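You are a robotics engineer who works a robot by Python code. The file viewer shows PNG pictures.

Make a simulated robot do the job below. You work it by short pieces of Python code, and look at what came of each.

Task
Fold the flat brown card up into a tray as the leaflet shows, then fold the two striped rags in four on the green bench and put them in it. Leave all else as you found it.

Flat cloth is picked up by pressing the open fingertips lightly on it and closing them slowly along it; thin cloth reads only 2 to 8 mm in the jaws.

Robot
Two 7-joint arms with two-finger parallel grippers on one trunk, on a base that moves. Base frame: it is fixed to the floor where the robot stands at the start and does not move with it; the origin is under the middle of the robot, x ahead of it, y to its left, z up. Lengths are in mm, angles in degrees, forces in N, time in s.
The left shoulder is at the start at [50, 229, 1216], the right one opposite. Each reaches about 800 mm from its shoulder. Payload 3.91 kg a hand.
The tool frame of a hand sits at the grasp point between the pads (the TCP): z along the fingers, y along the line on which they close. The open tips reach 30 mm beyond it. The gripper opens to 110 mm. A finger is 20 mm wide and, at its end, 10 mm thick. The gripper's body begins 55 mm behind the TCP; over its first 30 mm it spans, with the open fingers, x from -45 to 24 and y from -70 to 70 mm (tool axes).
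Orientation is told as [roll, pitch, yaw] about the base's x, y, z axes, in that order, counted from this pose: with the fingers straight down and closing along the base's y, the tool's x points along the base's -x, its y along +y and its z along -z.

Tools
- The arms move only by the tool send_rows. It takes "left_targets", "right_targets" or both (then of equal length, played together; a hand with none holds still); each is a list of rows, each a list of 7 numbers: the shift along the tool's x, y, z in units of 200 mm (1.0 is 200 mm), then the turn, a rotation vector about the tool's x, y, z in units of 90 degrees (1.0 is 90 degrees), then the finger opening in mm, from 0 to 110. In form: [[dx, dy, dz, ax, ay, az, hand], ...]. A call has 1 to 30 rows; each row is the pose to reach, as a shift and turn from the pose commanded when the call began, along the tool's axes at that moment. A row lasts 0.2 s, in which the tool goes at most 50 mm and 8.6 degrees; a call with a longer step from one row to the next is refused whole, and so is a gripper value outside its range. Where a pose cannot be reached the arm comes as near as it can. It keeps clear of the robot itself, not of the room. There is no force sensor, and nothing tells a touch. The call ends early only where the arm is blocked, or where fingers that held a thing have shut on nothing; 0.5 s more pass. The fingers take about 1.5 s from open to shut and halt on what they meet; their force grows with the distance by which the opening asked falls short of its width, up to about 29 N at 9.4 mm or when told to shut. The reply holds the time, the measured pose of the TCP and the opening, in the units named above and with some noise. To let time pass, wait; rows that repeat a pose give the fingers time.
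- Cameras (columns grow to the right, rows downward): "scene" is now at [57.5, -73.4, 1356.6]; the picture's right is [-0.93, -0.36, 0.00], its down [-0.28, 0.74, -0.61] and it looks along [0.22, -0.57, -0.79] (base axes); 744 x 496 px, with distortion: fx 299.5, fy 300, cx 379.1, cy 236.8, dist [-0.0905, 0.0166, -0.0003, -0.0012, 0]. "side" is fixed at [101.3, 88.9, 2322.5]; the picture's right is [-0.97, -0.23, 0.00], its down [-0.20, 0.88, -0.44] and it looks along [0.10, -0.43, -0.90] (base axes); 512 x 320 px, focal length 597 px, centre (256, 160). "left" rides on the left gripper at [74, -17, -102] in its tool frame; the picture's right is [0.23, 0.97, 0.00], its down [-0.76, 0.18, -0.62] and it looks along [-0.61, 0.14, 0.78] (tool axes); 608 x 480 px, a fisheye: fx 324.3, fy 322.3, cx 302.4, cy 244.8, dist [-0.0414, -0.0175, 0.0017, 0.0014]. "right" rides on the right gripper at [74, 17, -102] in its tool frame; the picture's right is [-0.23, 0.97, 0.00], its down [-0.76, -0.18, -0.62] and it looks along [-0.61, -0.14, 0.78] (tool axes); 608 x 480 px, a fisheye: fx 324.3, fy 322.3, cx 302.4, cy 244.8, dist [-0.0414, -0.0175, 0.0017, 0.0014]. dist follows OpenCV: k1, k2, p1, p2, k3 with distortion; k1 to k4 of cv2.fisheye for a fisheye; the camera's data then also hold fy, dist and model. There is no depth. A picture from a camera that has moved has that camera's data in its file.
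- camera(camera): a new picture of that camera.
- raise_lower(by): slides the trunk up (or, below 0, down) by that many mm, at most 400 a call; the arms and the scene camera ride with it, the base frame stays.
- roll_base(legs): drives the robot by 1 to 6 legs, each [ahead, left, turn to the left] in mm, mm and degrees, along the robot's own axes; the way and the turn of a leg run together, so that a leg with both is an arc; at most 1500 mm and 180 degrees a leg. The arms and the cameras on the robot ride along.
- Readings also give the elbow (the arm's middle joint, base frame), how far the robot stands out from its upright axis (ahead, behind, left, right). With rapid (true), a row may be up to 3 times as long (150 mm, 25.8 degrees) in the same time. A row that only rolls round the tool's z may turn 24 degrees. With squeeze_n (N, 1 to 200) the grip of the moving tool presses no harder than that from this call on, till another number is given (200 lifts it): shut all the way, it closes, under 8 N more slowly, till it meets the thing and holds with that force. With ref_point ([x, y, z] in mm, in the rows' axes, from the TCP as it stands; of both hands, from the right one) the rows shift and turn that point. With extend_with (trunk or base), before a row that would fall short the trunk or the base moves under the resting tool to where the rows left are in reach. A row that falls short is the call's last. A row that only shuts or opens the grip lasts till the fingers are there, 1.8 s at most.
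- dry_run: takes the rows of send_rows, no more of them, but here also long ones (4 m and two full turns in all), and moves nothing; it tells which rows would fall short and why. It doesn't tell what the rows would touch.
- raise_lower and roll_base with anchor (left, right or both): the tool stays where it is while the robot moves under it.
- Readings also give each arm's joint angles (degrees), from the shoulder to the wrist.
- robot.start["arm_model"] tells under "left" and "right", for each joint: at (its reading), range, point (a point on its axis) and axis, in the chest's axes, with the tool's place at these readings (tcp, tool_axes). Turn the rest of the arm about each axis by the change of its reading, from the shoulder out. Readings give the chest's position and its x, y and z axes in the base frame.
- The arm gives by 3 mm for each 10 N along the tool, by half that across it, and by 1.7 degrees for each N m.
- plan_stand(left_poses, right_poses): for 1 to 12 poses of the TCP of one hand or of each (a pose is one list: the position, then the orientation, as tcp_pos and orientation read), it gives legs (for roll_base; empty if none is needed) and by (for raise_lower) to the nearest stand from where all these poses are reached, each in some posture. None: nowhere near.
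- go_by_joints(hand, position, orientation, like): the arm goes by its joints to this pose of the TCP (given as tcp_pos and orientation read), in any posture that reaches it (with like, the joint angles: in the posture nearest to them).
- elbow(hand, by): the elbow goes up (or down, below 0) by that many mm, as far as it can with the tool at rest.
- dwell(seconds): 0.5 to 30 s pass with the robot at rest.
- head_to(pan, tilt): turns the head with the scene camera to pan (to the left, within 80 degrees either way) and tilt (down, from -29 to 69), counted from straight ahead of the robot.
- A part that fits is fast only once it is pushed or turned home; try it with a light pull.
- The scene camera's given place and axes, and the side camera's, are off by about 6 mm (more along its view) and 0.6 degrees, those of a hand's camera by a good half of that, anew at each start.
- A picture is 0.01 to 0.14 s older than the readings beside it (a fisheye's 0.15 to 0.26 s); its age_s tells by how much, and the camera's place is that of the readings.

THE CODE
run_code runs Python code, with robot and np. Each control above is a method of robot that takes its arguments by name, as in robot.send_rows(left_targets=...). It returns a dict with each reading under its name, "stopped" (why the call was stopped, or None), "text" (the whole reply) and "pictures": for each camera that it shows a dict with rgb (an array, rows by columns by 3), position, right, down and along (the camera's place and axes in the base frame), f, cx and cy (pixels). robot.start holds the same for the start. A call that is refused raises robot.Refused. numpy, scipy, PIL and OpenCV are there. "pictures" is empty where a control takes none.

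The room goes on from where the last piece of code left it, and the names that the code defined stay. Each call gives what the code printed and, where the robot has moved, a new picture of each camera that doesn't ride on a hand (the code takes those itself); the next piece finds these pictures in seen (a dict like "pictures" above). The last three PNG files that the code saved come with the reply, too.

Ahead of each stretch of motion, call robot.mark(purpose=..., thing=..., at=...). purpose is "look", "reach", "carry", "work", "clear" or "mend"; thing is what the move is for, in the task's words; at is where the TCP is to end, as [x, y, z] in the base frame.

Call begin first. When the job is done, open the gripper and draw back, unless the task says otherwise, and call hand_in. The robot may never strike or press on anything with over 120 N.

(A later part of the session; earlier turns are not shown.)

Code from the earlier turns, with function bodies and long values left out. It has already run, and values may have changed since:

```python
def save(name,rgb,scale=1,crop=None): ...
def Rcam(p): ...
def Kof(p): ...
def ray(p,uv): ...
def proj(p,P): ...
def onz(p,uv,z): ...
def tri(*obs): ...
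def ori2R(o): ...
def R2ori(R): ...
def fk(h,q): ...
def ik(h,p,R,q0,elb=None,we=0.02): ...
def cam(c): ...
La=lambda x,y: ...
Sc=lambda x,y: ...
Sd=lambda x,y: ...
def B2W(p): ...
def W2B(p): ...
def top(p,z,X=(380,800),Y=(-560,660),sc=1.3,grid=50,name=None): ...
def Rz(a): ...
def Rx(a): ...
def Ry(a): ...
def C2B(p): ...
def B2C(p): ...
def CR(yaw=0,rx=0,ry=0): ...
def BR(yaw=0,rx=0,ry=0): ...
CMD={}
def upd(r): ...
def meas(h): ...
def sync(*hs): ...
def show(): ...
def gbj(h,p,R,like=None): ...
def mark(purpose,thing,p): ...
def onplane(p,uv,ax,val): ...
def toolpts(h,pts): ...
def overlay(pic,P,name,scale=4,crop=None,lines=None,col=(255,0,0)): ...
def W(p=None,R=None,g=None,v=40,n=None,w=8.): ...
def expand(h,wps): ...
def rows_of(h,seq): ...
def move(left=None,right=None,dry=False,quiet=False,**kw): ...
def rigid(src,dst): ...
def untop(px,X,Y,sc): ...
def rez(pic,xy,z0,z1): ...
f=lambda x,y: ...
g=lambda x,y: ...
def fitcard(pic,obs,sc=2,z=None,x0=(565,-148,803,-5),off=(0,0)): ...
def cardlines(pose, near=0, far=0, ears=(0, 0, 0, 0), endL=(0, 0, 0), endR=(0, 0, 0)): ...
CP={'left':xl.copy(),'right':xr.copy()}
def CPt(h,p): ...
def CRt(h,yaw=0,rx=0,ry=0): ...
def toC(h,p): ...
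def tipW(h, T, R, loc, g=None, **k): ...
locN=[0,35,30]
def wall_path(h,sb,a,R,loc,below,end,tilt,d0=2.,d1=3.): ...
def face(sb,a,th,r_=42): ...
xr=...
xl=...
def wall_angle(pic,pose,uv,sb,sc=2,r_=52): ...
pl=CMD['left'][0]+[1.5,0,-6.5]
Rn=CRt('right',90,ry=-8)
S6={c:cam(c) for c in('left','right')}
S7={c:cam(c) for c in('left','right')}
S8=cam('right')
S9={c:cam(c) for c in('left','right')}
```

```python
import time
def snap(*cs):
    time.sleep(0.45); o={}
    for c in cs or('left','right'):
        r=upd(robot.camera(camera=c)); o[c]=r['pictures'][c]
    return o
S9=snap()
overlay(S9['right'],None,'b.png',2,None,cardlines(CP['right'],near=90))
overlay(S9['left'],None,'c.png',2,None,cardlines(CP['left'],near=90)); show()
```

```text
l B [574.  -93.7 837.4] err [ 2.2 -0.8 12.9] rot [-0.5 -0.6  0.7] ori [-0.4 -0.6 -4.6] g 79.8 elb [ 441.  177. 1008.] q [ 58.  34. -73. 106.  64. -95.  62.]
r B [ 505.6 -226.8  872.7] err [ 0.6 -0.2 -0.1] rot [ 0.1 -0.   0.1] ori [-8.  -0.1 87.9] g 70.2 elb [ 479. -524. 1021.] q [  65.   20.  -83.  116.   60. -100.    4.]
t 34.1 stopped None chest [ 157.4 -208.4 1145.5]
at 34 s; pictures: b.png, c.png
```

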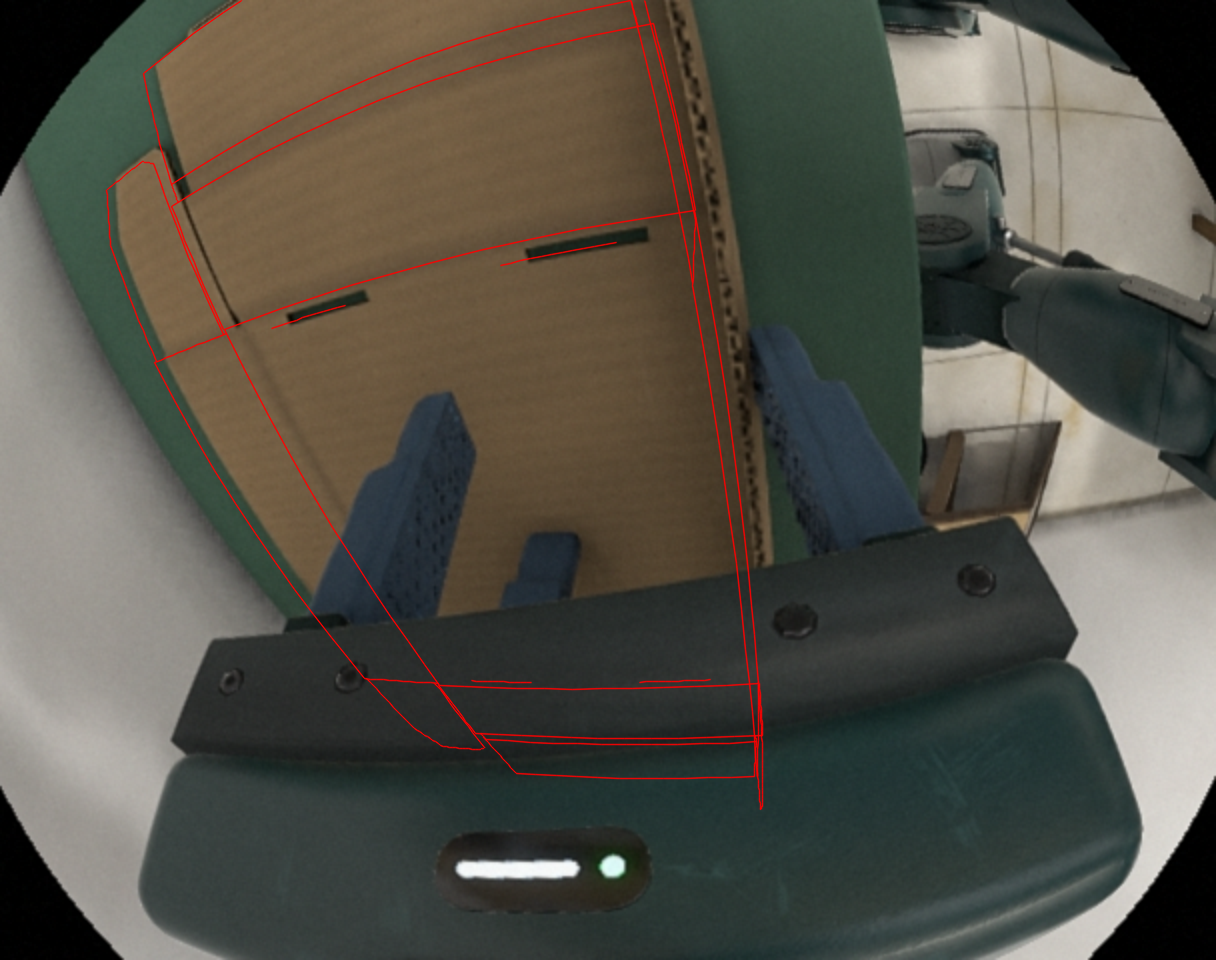

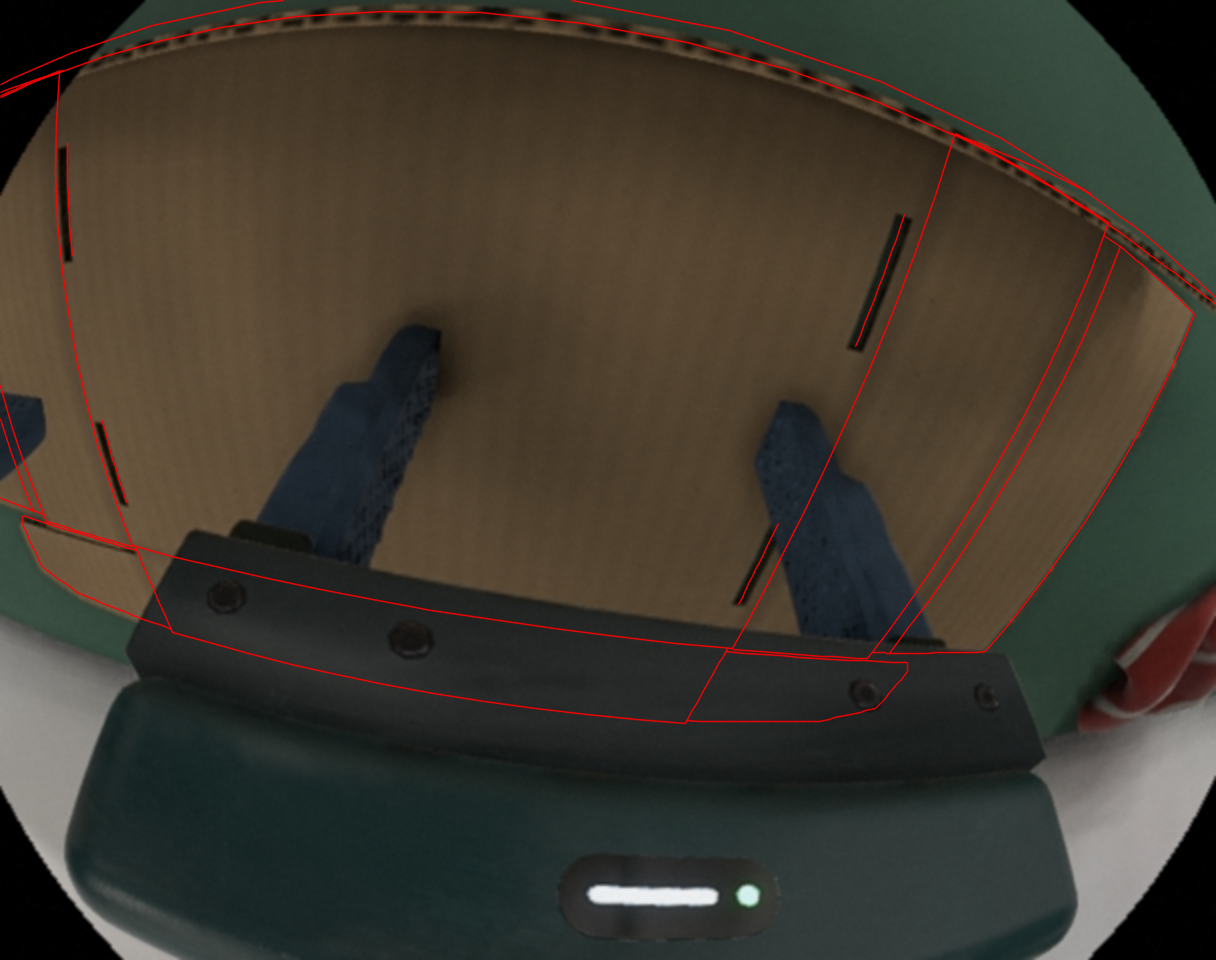

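```python
def snap(*cs):
    o={}
    for c in cs or('left','right'):
        r=upd(robot.camera(camera=c)); o[c]=r['pictures'][c]
    return o
mark("clear","flat brown card: near long wall",CPt('right',[-70,-84,92]))
r=move(right=[tipW('right',[-112,-84,56],Rn,locN,v=12),tipW('right',[-108,-84,62],Rn,locN,v=8),W(n=1)])
S9=snap()
overlay(S9['right'],None,'b.png',2,None,cardlines(CP['right'],near=80))
overlay(S9['left'],None,'c.png',2,None,cardlines(CP['left'],near=80))
```

```text
l B [574.1 -93.7 837.4] err [ 2.3 -0.8 12.9] rot [-0.5 -0.6  0.7] ori [-0.4 -0.6 -4.6] g 79.8 elb [ 441.  177. 1009.] q [ 58.  34. -73. 106.  64. -95.  62.]
r B [ 494.2 -226.2  893.6] err [0.  0.1 0.5] rot [ 0.1 -0.   0.2] ori [-8.  -0.1 88. ] g 69.9 elb [ 486. -523. 1038.] q [  68.   19.  -83.  119.   64. -101.    8.]
t 35.1 stopped None chest [ 157.5 -208.4 1145.9]
at 35 s; pictures: scene, side, b.png, c.png
```

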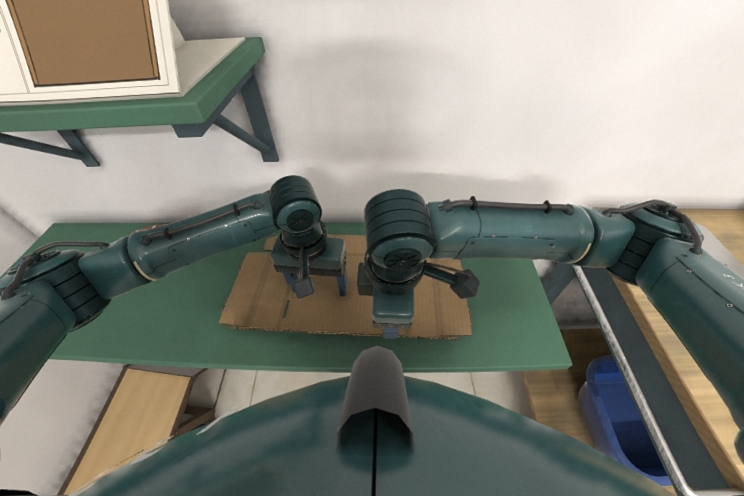

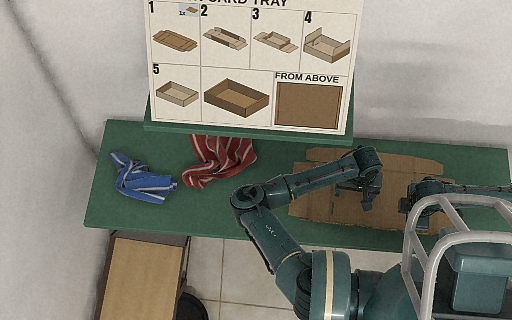

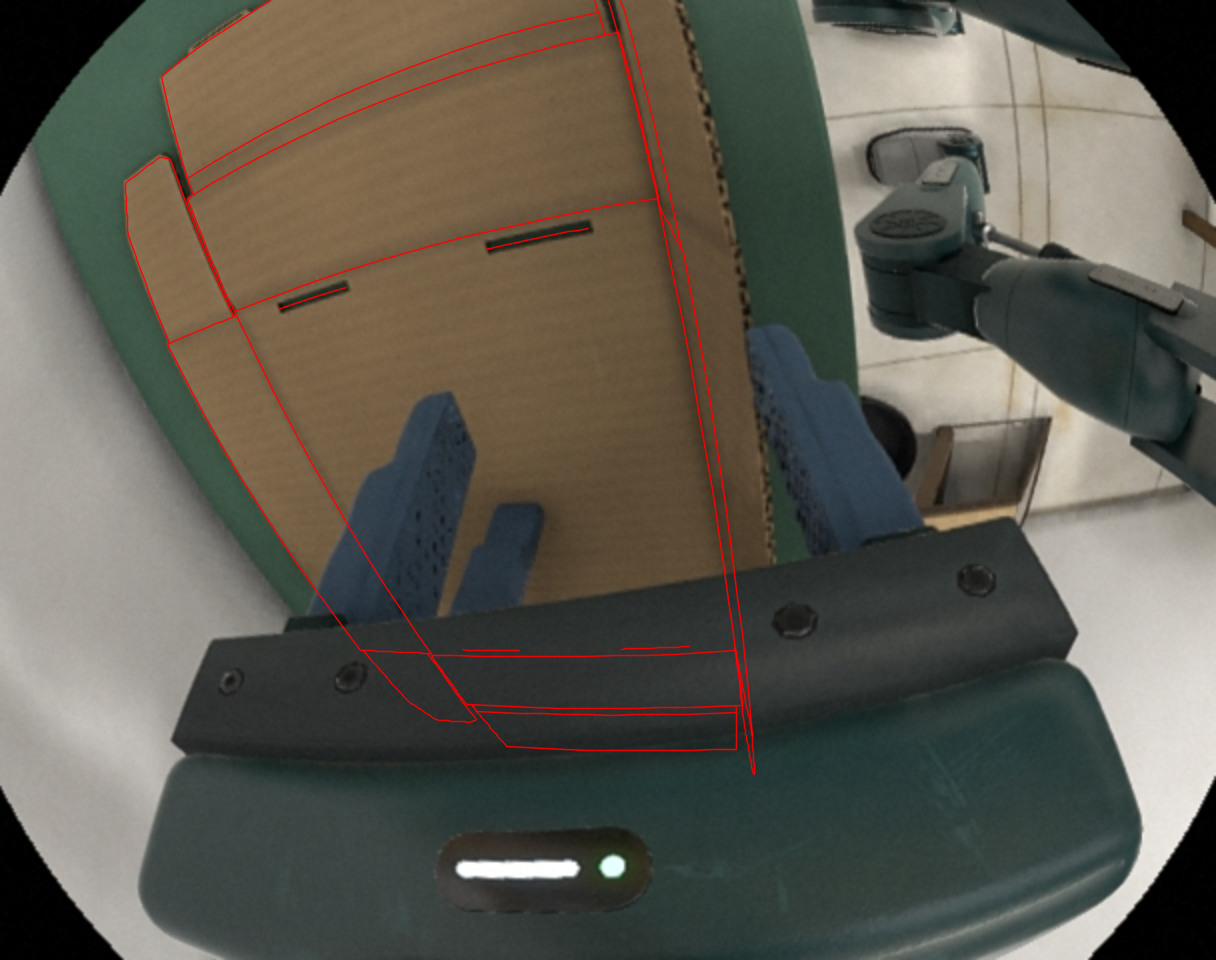

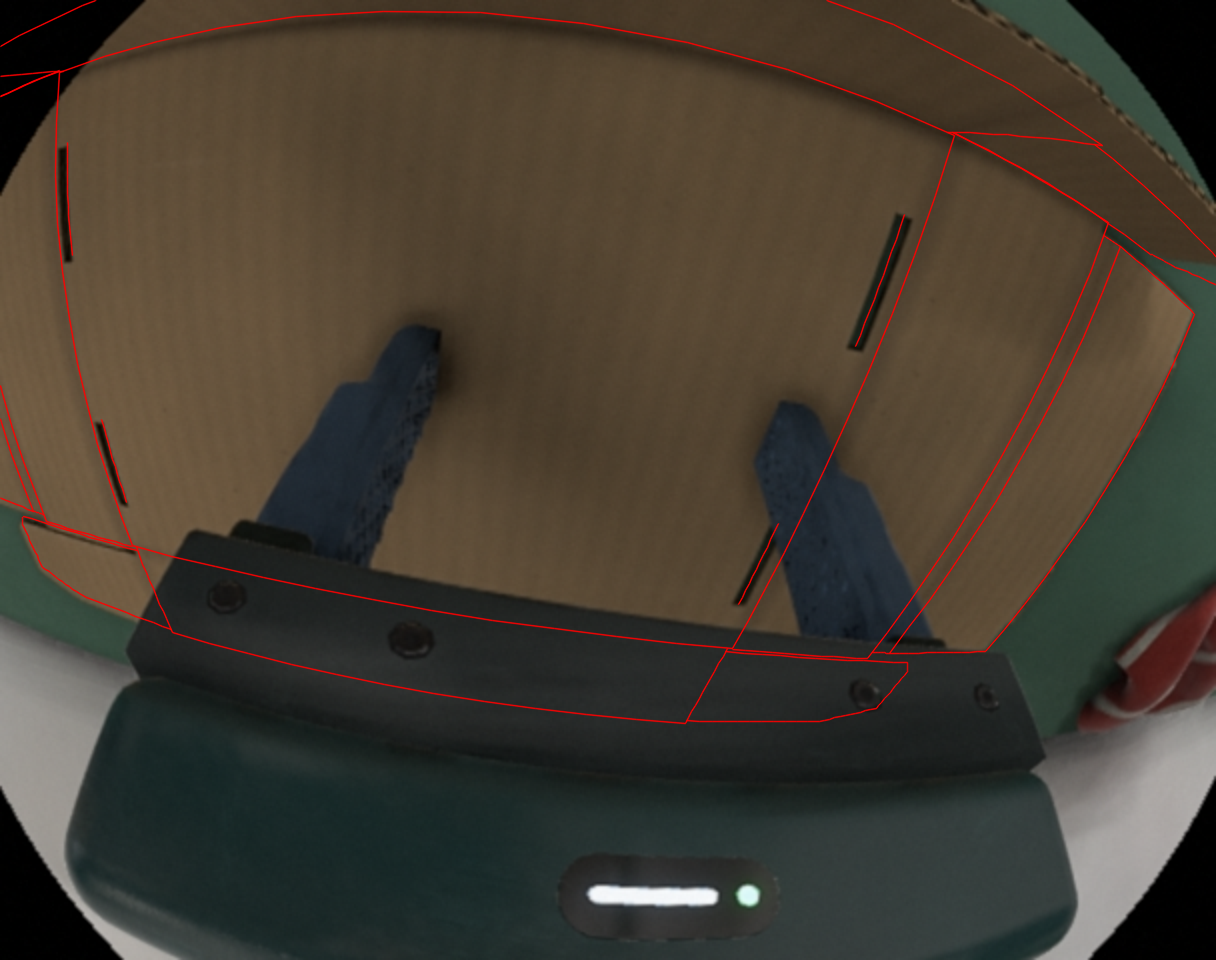

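```python
print(wall_angle(S9['right'],CP['right'],(748,335),-1,2),wall_angle(S9['left'],CP['left'],(1060,58),-1,2))
mark("work","flat brown card: near long wall",CPt('right',[-5,-84,50]))
r=move(right=[tipW('right',[-117,-84,48],Rn,locN,v=20),tipW('right',[-113,-84,40],Rn,locN,v=20)]+[tipW('right',face(-1,-84,th,44),Rn,locN,v=18) for th in(80,100,120,138,152,162)]+[W(n=1)])
S10=snap()
overlay(S10['right'],None,'b.png',2,None,cardlines(CP['right'],near=158))
overlay(S10['left'],None,'c.png',2,None,cardlines(CP['left'],near=158))
```

```text
(66.0, -84) (67.6, 100)
l B [574.1 -93.6 837.6] err [ 2.3 -0.7 13.1] rot [-0.4 -0.8  0.8] ori [-0.3 -0.8 -4.5] g 79.8 elb [ 441.  177. 1008.] q [ 58.  34. -73. 106.  64. -94.  62.]
r B [ 551.8 -228.1  851.5] err [-5.2  0.5  6.4] rot [-0.1  2.   0.4] ori [-6.   0.2 88.2] g 72.3 elb [ 483. -522. 1028.] q [ 66.  19. -84. 105.  62. -93.  -5.]
t 37.9 stopped None chest [ 156.1 -208.4 1145.8]
at 38 s; pictures: scene, side, b.png, c.png
```

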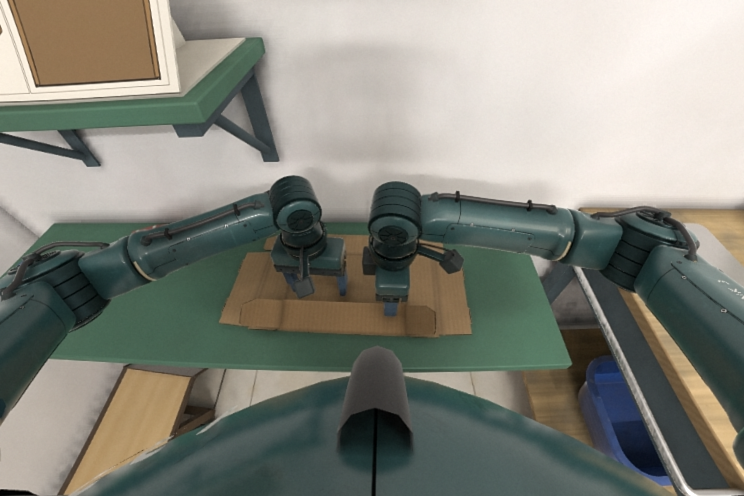

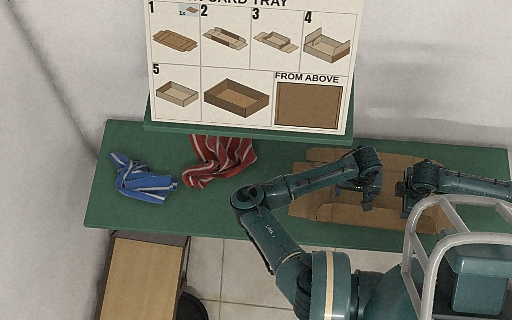

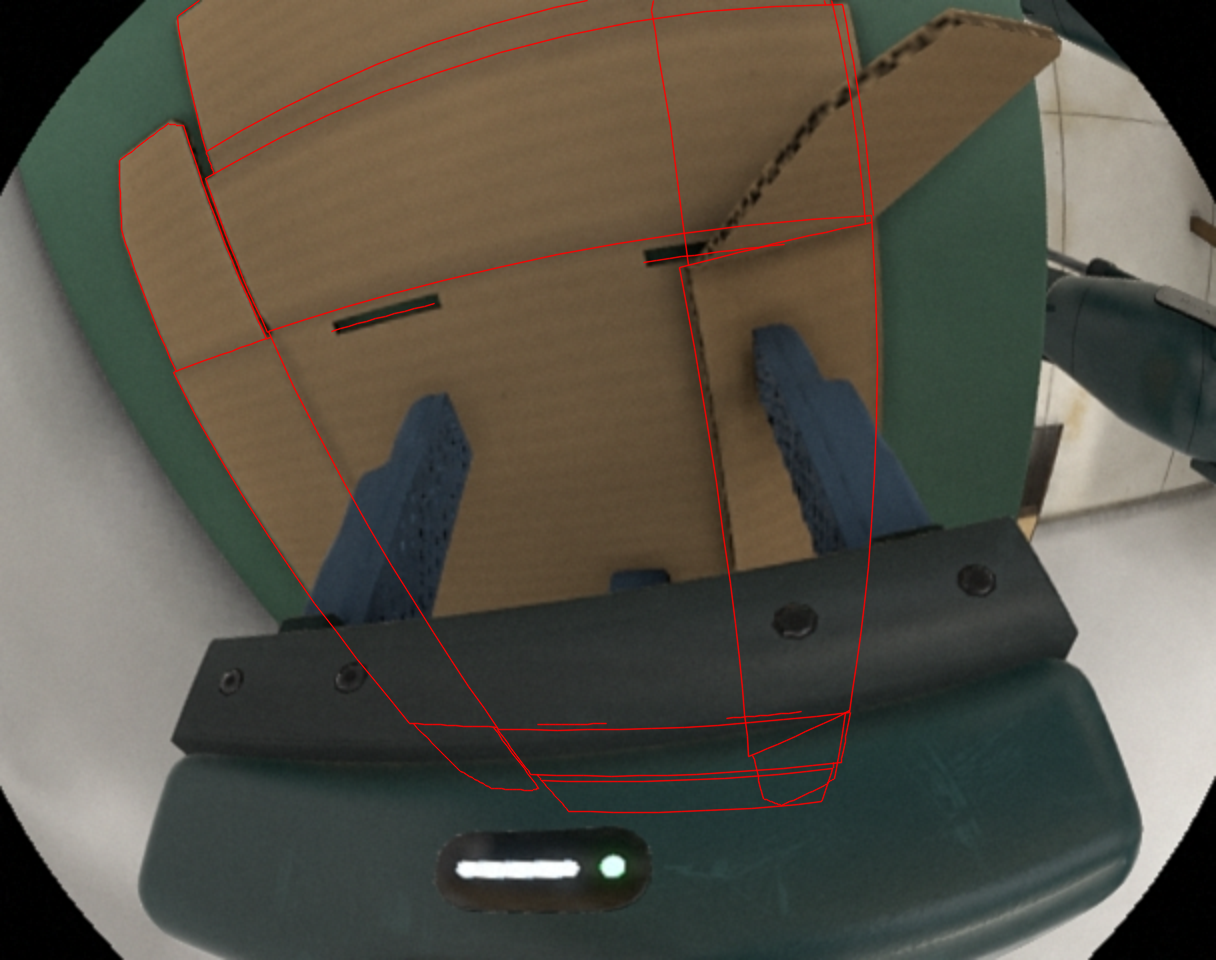

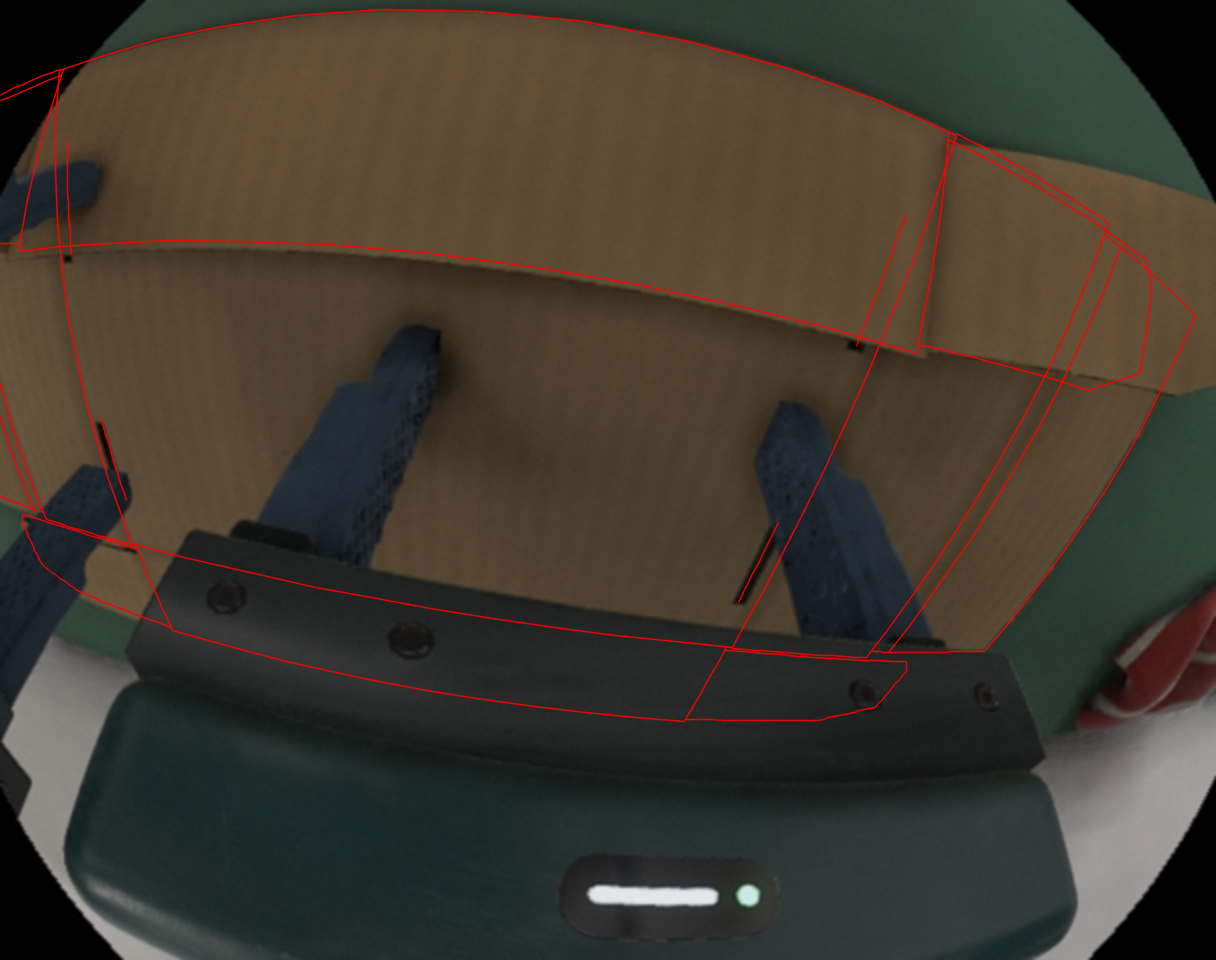

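```python
mark("clear","flat brown card: near long wall",CPt('right',[-70,-84,92]))
r=move(right=[tipW('right',face(-1,-84,th,45),Rn,locN,v=18) for th in(148,130,110,90)]+[tipW('right',[-104,-84,52],Rn,locN,v=18),tipW('right',[-102,-84,64],Rn,locN,v=12),W(n=1)])
S11=snap()
overlay(S11['right'],None,'b.png',2,None,cardlines(CP['right'],near=80))
overlay(S11['left'],None,'c.png',2,None,cardlines(CP['left'],near=80))
```

```text
l B [574.2 -93.7 837.6] err [ 2.4 -0.7 13.1] rot [-0.5 -0.6  0.7] ori [-0.4 -0.6 -4.6] g 79.8 elb [ 441.  177. 1009.] q [ 58.  34. -73. 106.  64. -95.  63.]
r B [ 500.5 -226.4  895.6] err [0.4 0.1 0.5] rot [ 0.2 -0.1 -0.1] ori [-8.1 -0.2 87.7] g 70.2 elb [ 487. -523. 1037.] q [  68.   19.  -82.  118.   64. -101.    7.]
t 39.7 stopped None chest [ 157.6 -208.2 1145.9]
at 40 s; pictures: scene, side, b.png, c.png
```

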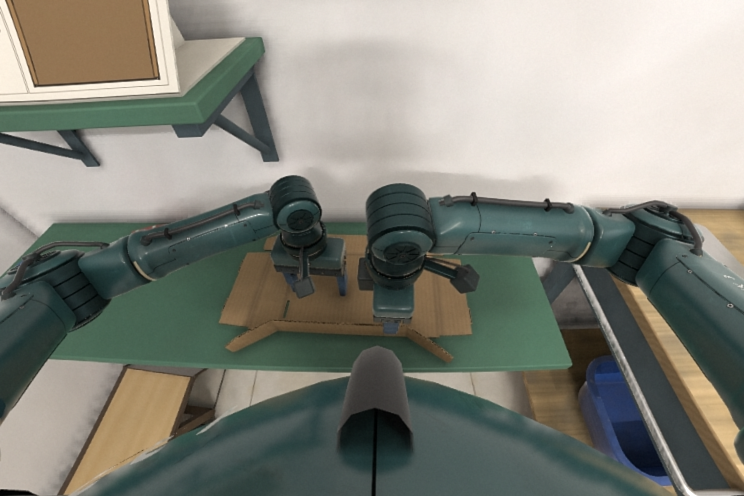

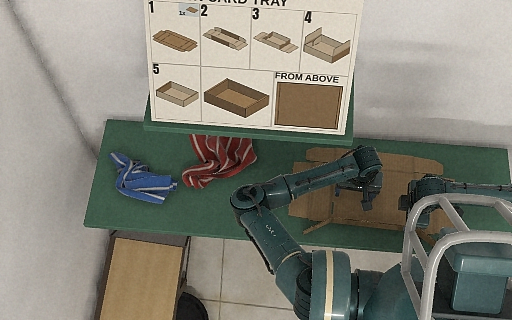

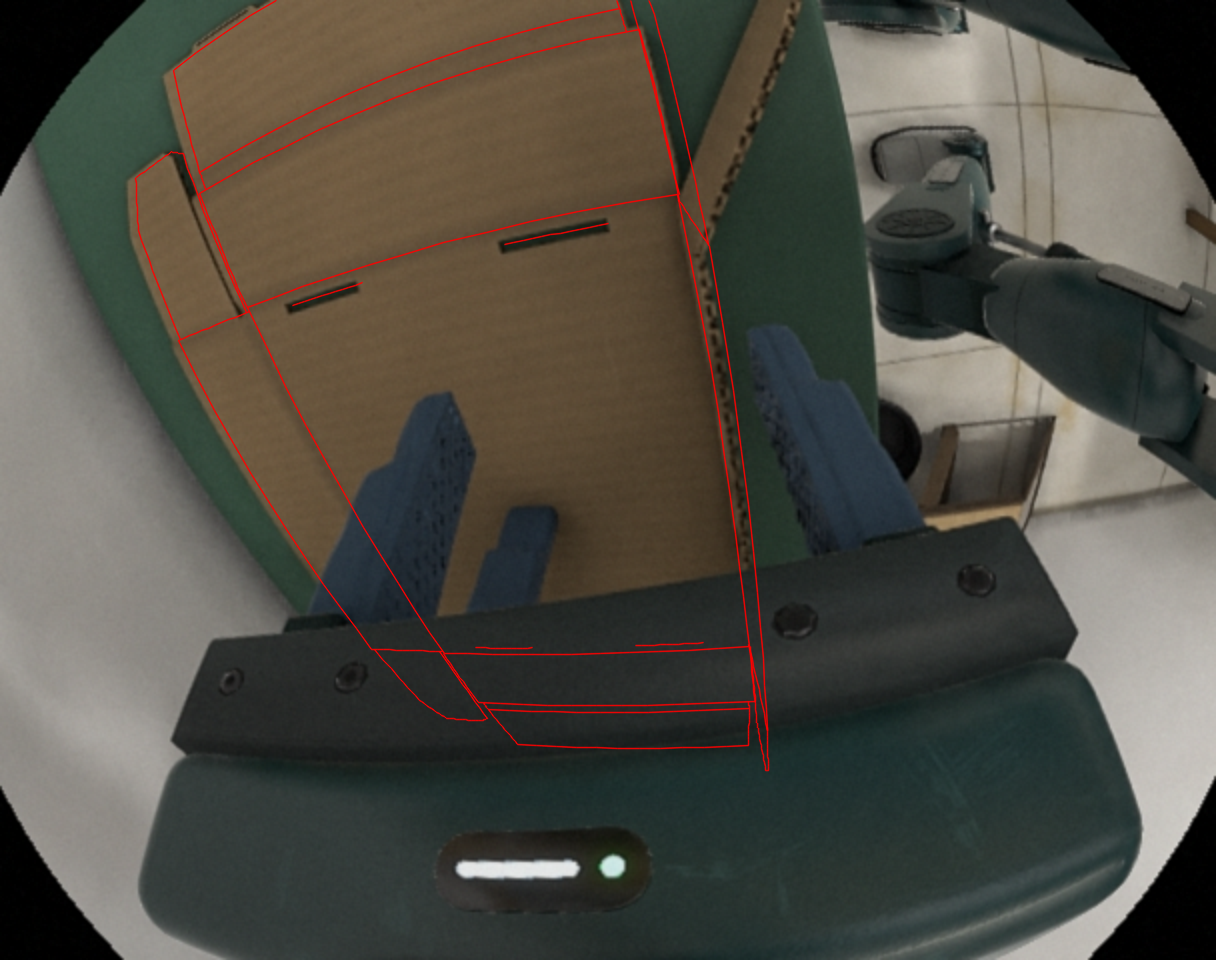

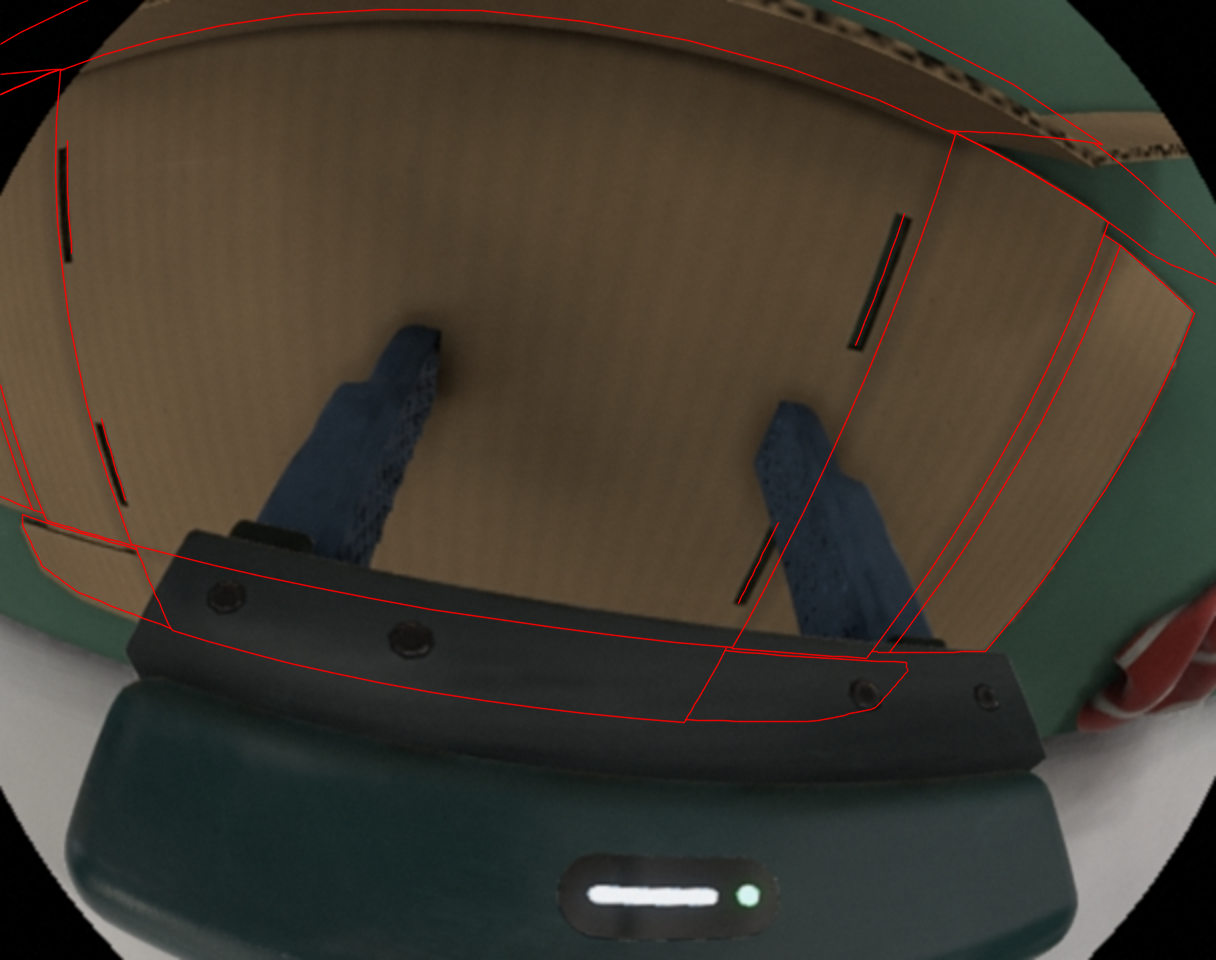

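```python
Rf=CRt('right',90,ry=3); locF=[0,-50,30]
mark("reach","flat brown card: far long wall",CPt('right',[93,-84,29]))
r=move(right=[tipW('right',[40,-84,66],CRt('right',90,ry=-3),locF,100,v=40),tipW('right',[125,-84,36],Rf,locF,v=40),tipW('right',[143,-84,10],Rf,locF,v=20),tipW('right',[144,-84,-4.5],Rf,locF,v=5),W(n=1)])
S12=snap()
p_,R_=meas('right'); print('tip',toC('right',p_+R_@np.array(locF)))
overlay(S12['right'],None,'b.png',2.5,None,cardlines(CP['right'],near=84))
```

```text
l B [574.2 -93.8 837.6] err [ 2.4 -0.8 13.1] rot [-0.5 -0.8  0.7] ori [-0.4 -0.8 -4.6] g 79.8 elb [ 441.  177. 1009.] q [ 58.  34. -73. 106.  64. -94.  62.]
r B [ 667.  -232.4  830. ] err [-0.2  0.5  5.4] rot [-0.2 -0.7 -0.1] ori [ 2.3  0.2 87.7] g 99.6 elb [ 498. -473. 1038.] q [ 69.  10. -80.  68.  71. -89. -31.]
t 42.1 stopped None chest [ 156.3 -208.3 1146.2]
tip [144.2 -83.7   1.5]
at 42 s; pictures: scene, side, b.png
```

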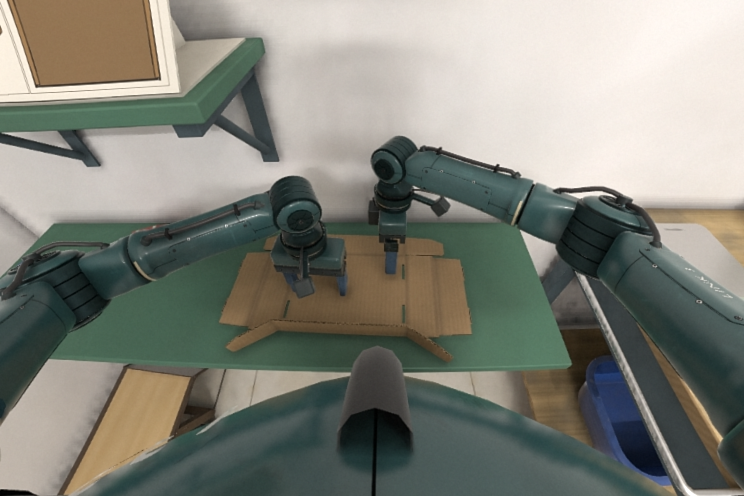

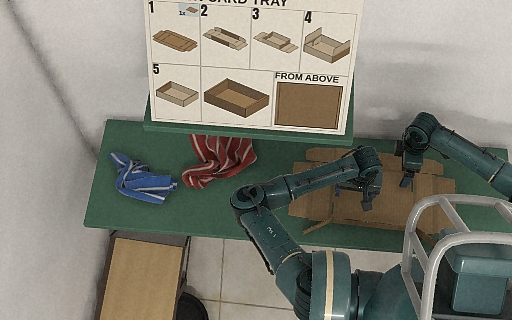

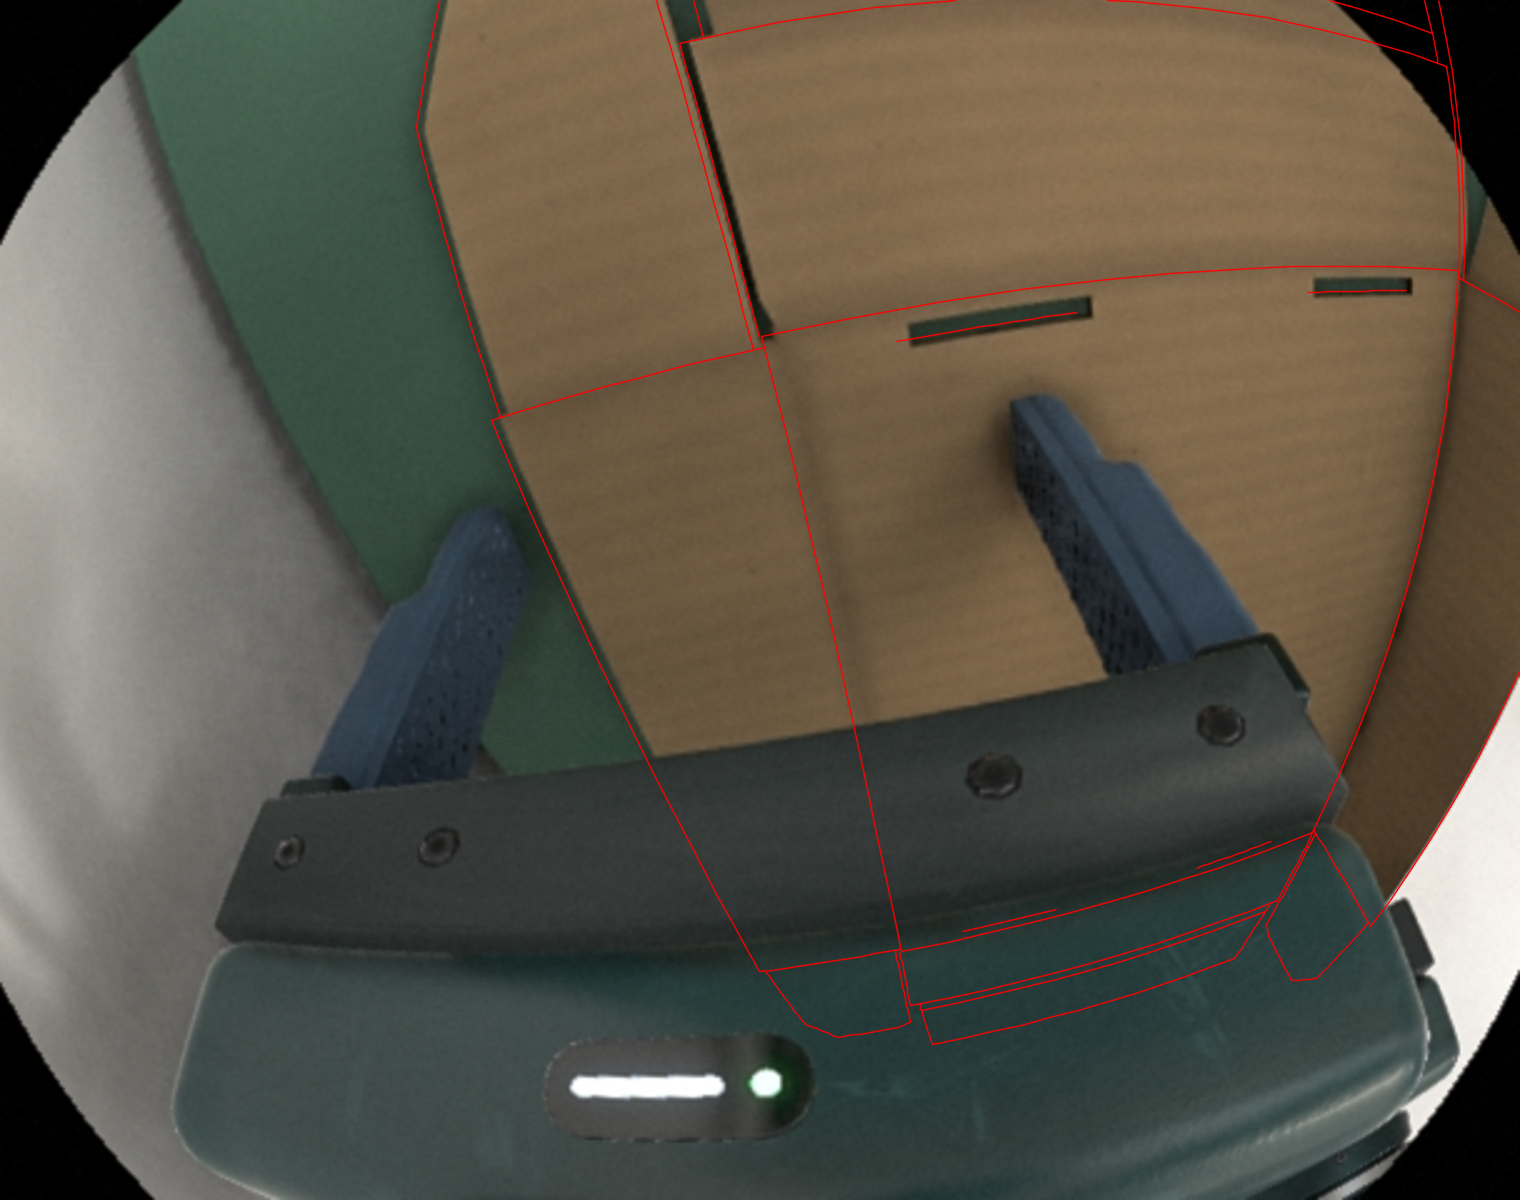

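```python
x=fitcard(S12['right'],[((-63.5,-106),(1412,286)),((-28.5,-106),(1313,287)),((28.5,-106),(1091,307)),((63.5,-106),(909,335)),((88,-110),(768,340)),((132.4,-168),(424,130)),((138.5,-110),(499,421)),((87,-167),(691,43))],2.5,x0=CP['right'])
for z in(x[2],):
    for uv in((499,421),(565,580),(654,756)): print((W2B(onz(S12['right'],np.array(uv)/2.5-.3,z))-x[:3])@Rz(x[3]))
for loc in([0,-50,30],[0,50,30]): print((p_+R_@np.array(loc)-x[:3])@Rz(x[3]))
L=[toolpts('right',[[10,sg*49.8,-40],[10,sg*49.8,30],[-10,sg*49.8,30],[-10,sg*49.8,-40]]) for sg in(1,-1)]
overlay(S12['right'],None,'b.png',5,(150,130,470,290),L+cardlines(x,near=84))
```

```text
fit [ 571.3 -146.1  796.5   -1.5] res [[-0.1, -0.8], [0.6, -0.3], [-1.2, 0.3], [-0.2, 1.0], [0.1, 2.4], [0.5, -1.7], [1.3, -0.5], [-1.0, -1.1]]
[ 139.2 -110.     0. ]
[140.2 -72.3   0. ]
[139.5 -16.1   0. ]
[146.7 -84.4   1.5]
[ 46.8 -83.1   5.5]
at 42 s; pictures: b.png
```

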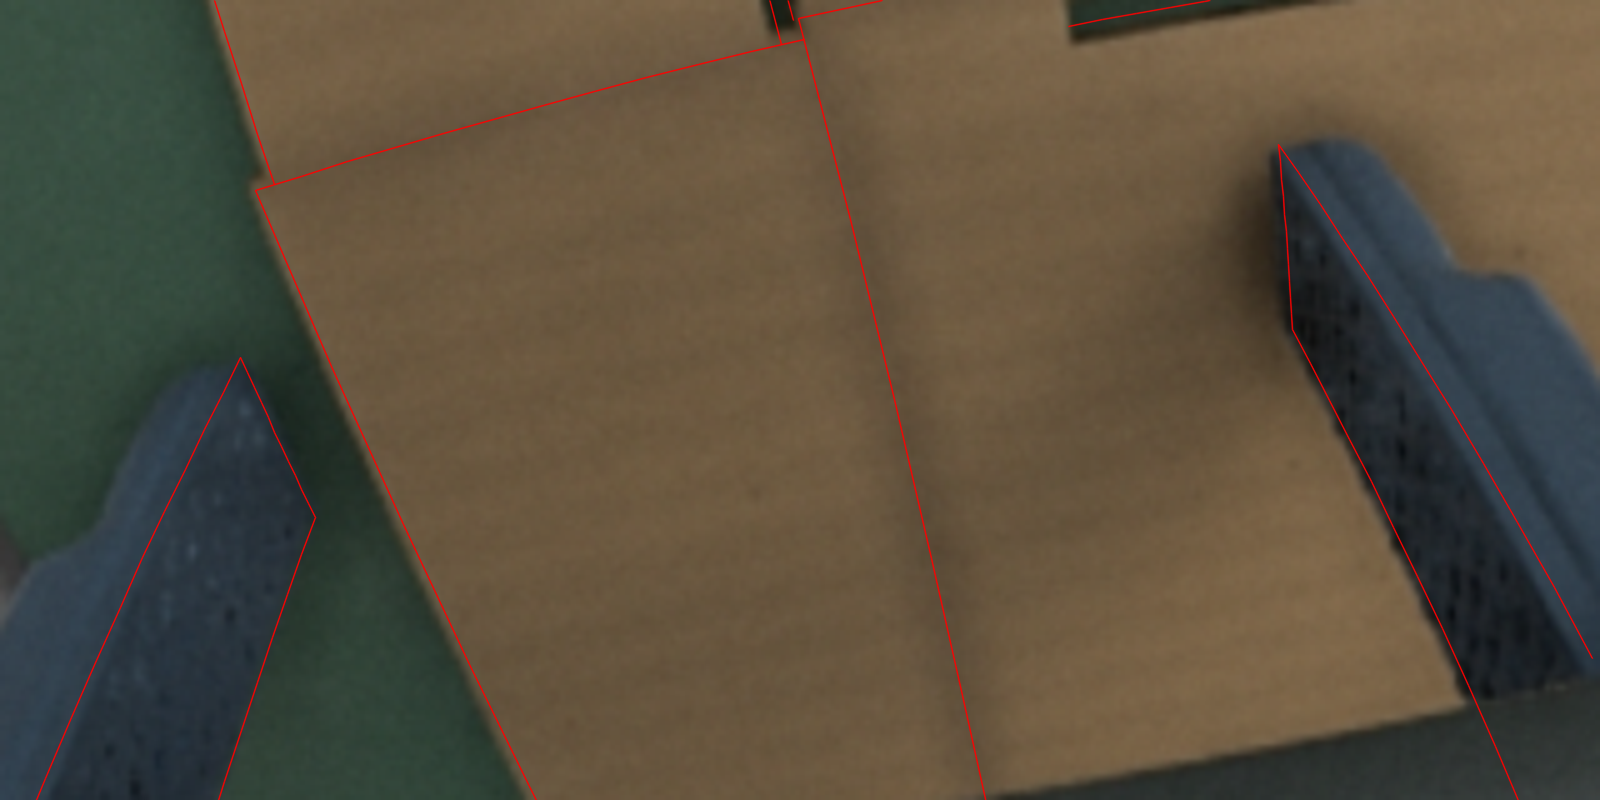

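```python
CP['right']=np.array([571.8,-146.1,800.8,-1.8])
Rf=CRt('right',90,ry=2.8)
def arcpt(sb,a,th,d,below,tilt):
    t=np.radians(th); r_=52-d; up=np.array([sb*np.sin(np.radians(tilt)),0,np.cos(np.radians(tilt))])
    return np.array([sb*(86.5+r_*np.cos(t)),a,-1+r_*np.sin(t)])-below*up
mark("work","flat brown card: far long wall",CPt('right',[10,-84,65]))
wps=[tipW('right',[141,-84,-4.3],Rf,locF,v=5),tipW('right',[135,-84,-4.3],Rf,locF,v=3)]
wps+=[tipW('right',arcpt(1,-84,th,d,1.5,3),Rf,locF,v=12) for th,d in((3,3.7),(9,4),(17,4.3),(27,4.8),(38,5.3))]+[W(n=1)]
r=move(right=wps)
S13=snap()
overlay(S13['right'],None,'b.png',2.5,None,cardlines(CP['right']-[0,0,4.3,0],near=84,far=38))
```

```text
l B [574.  -94.2 837.6] err [ 2.2 -1.3 13.1] rot [-0.4 -0.5  0.2] ori [-0.4 -0.5 -5.1] g 79.8 elb [ 441.  177. 1009.] q [ 58.  34. -73. 106.  64. -94.  62.]
r B [ 644.  -233.   859.7] err [ 0.2 -0.6  0.2] rot [ 0.2 -0.2 -0.1] ori [ 2.6 -0.2 88.1] g 100.4 elb [ 497. -490. 1045.] q [ 70.  13. -79.  78.  72. -93. -26.]
t 44.4 stopped None chest [ 157.4 -208.5 1145.8]
at 44 s; pictures: scene, side, b.png
```

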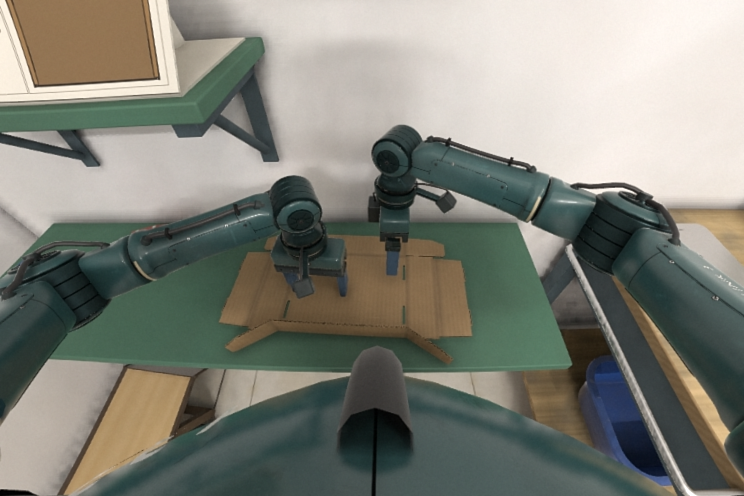

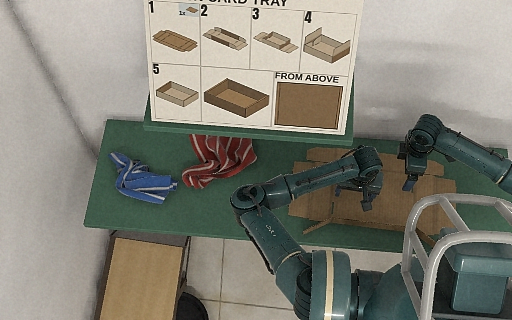

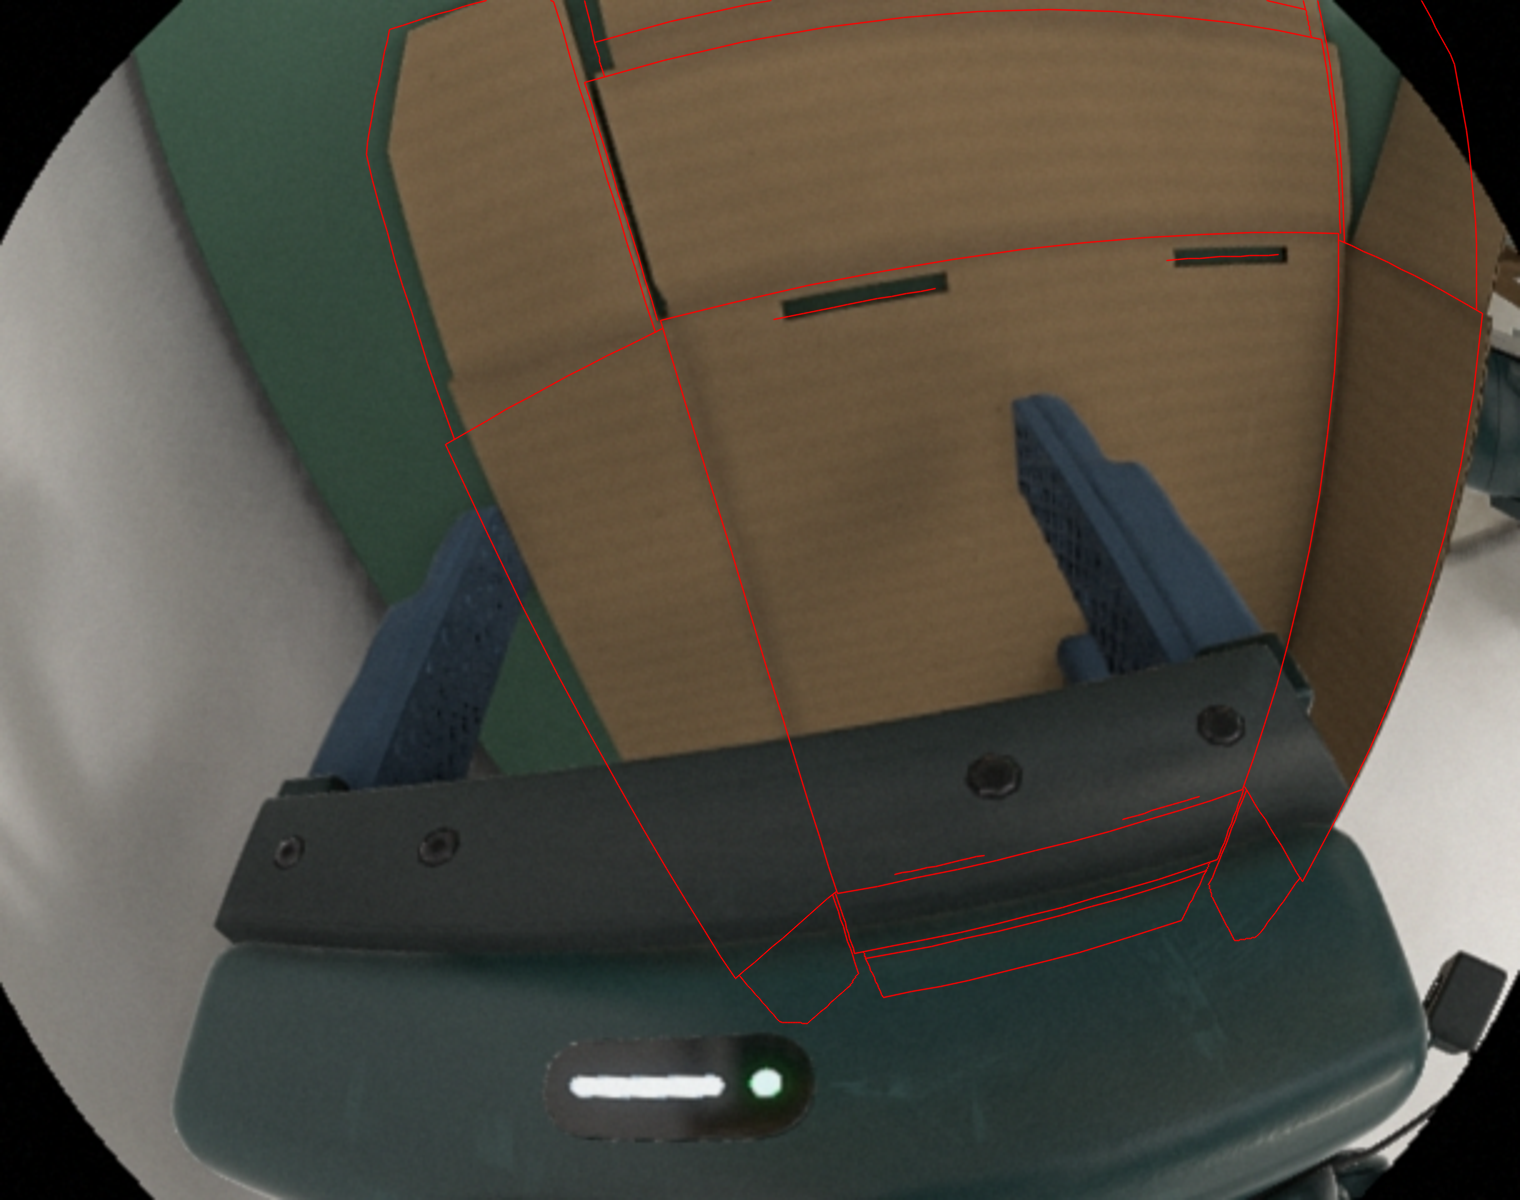

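```python
x=fitcard(S13['right'],[((-63.5,-106),(1287,255)),((-28.5,-106),(1174,258)),((28.5,-106),(947,281)),((63.5,-106),(783,310)),((88,-110),(663,316)),((87,-167),(596,76)),((-87,-167),(1336,45))],2.5,x0=CP['right'])
overlay(S13['right'],None,'b.png',4,(120,0,400,320),cardlines(x,near=84,far=0))
overlay(S13['left'],None,'c.png',5,(0,200,150,380),cardlines(CP['left'],near=84,far=0))
save('a.png',seen['scene']['rgb'],8,(340,215,480,290))
```

```text
fit [ 570.9 -146.8  797.3   -2.6] res [[-0.3, 0.3], [0.7, 0.4], [-0.6, 0.7], [0.1, 0.5], [0.4, 1.6], [0.6, -2.8], [-1.6, -0.9]]
at 44 s; pictures: b.png, c.png, a.png
```

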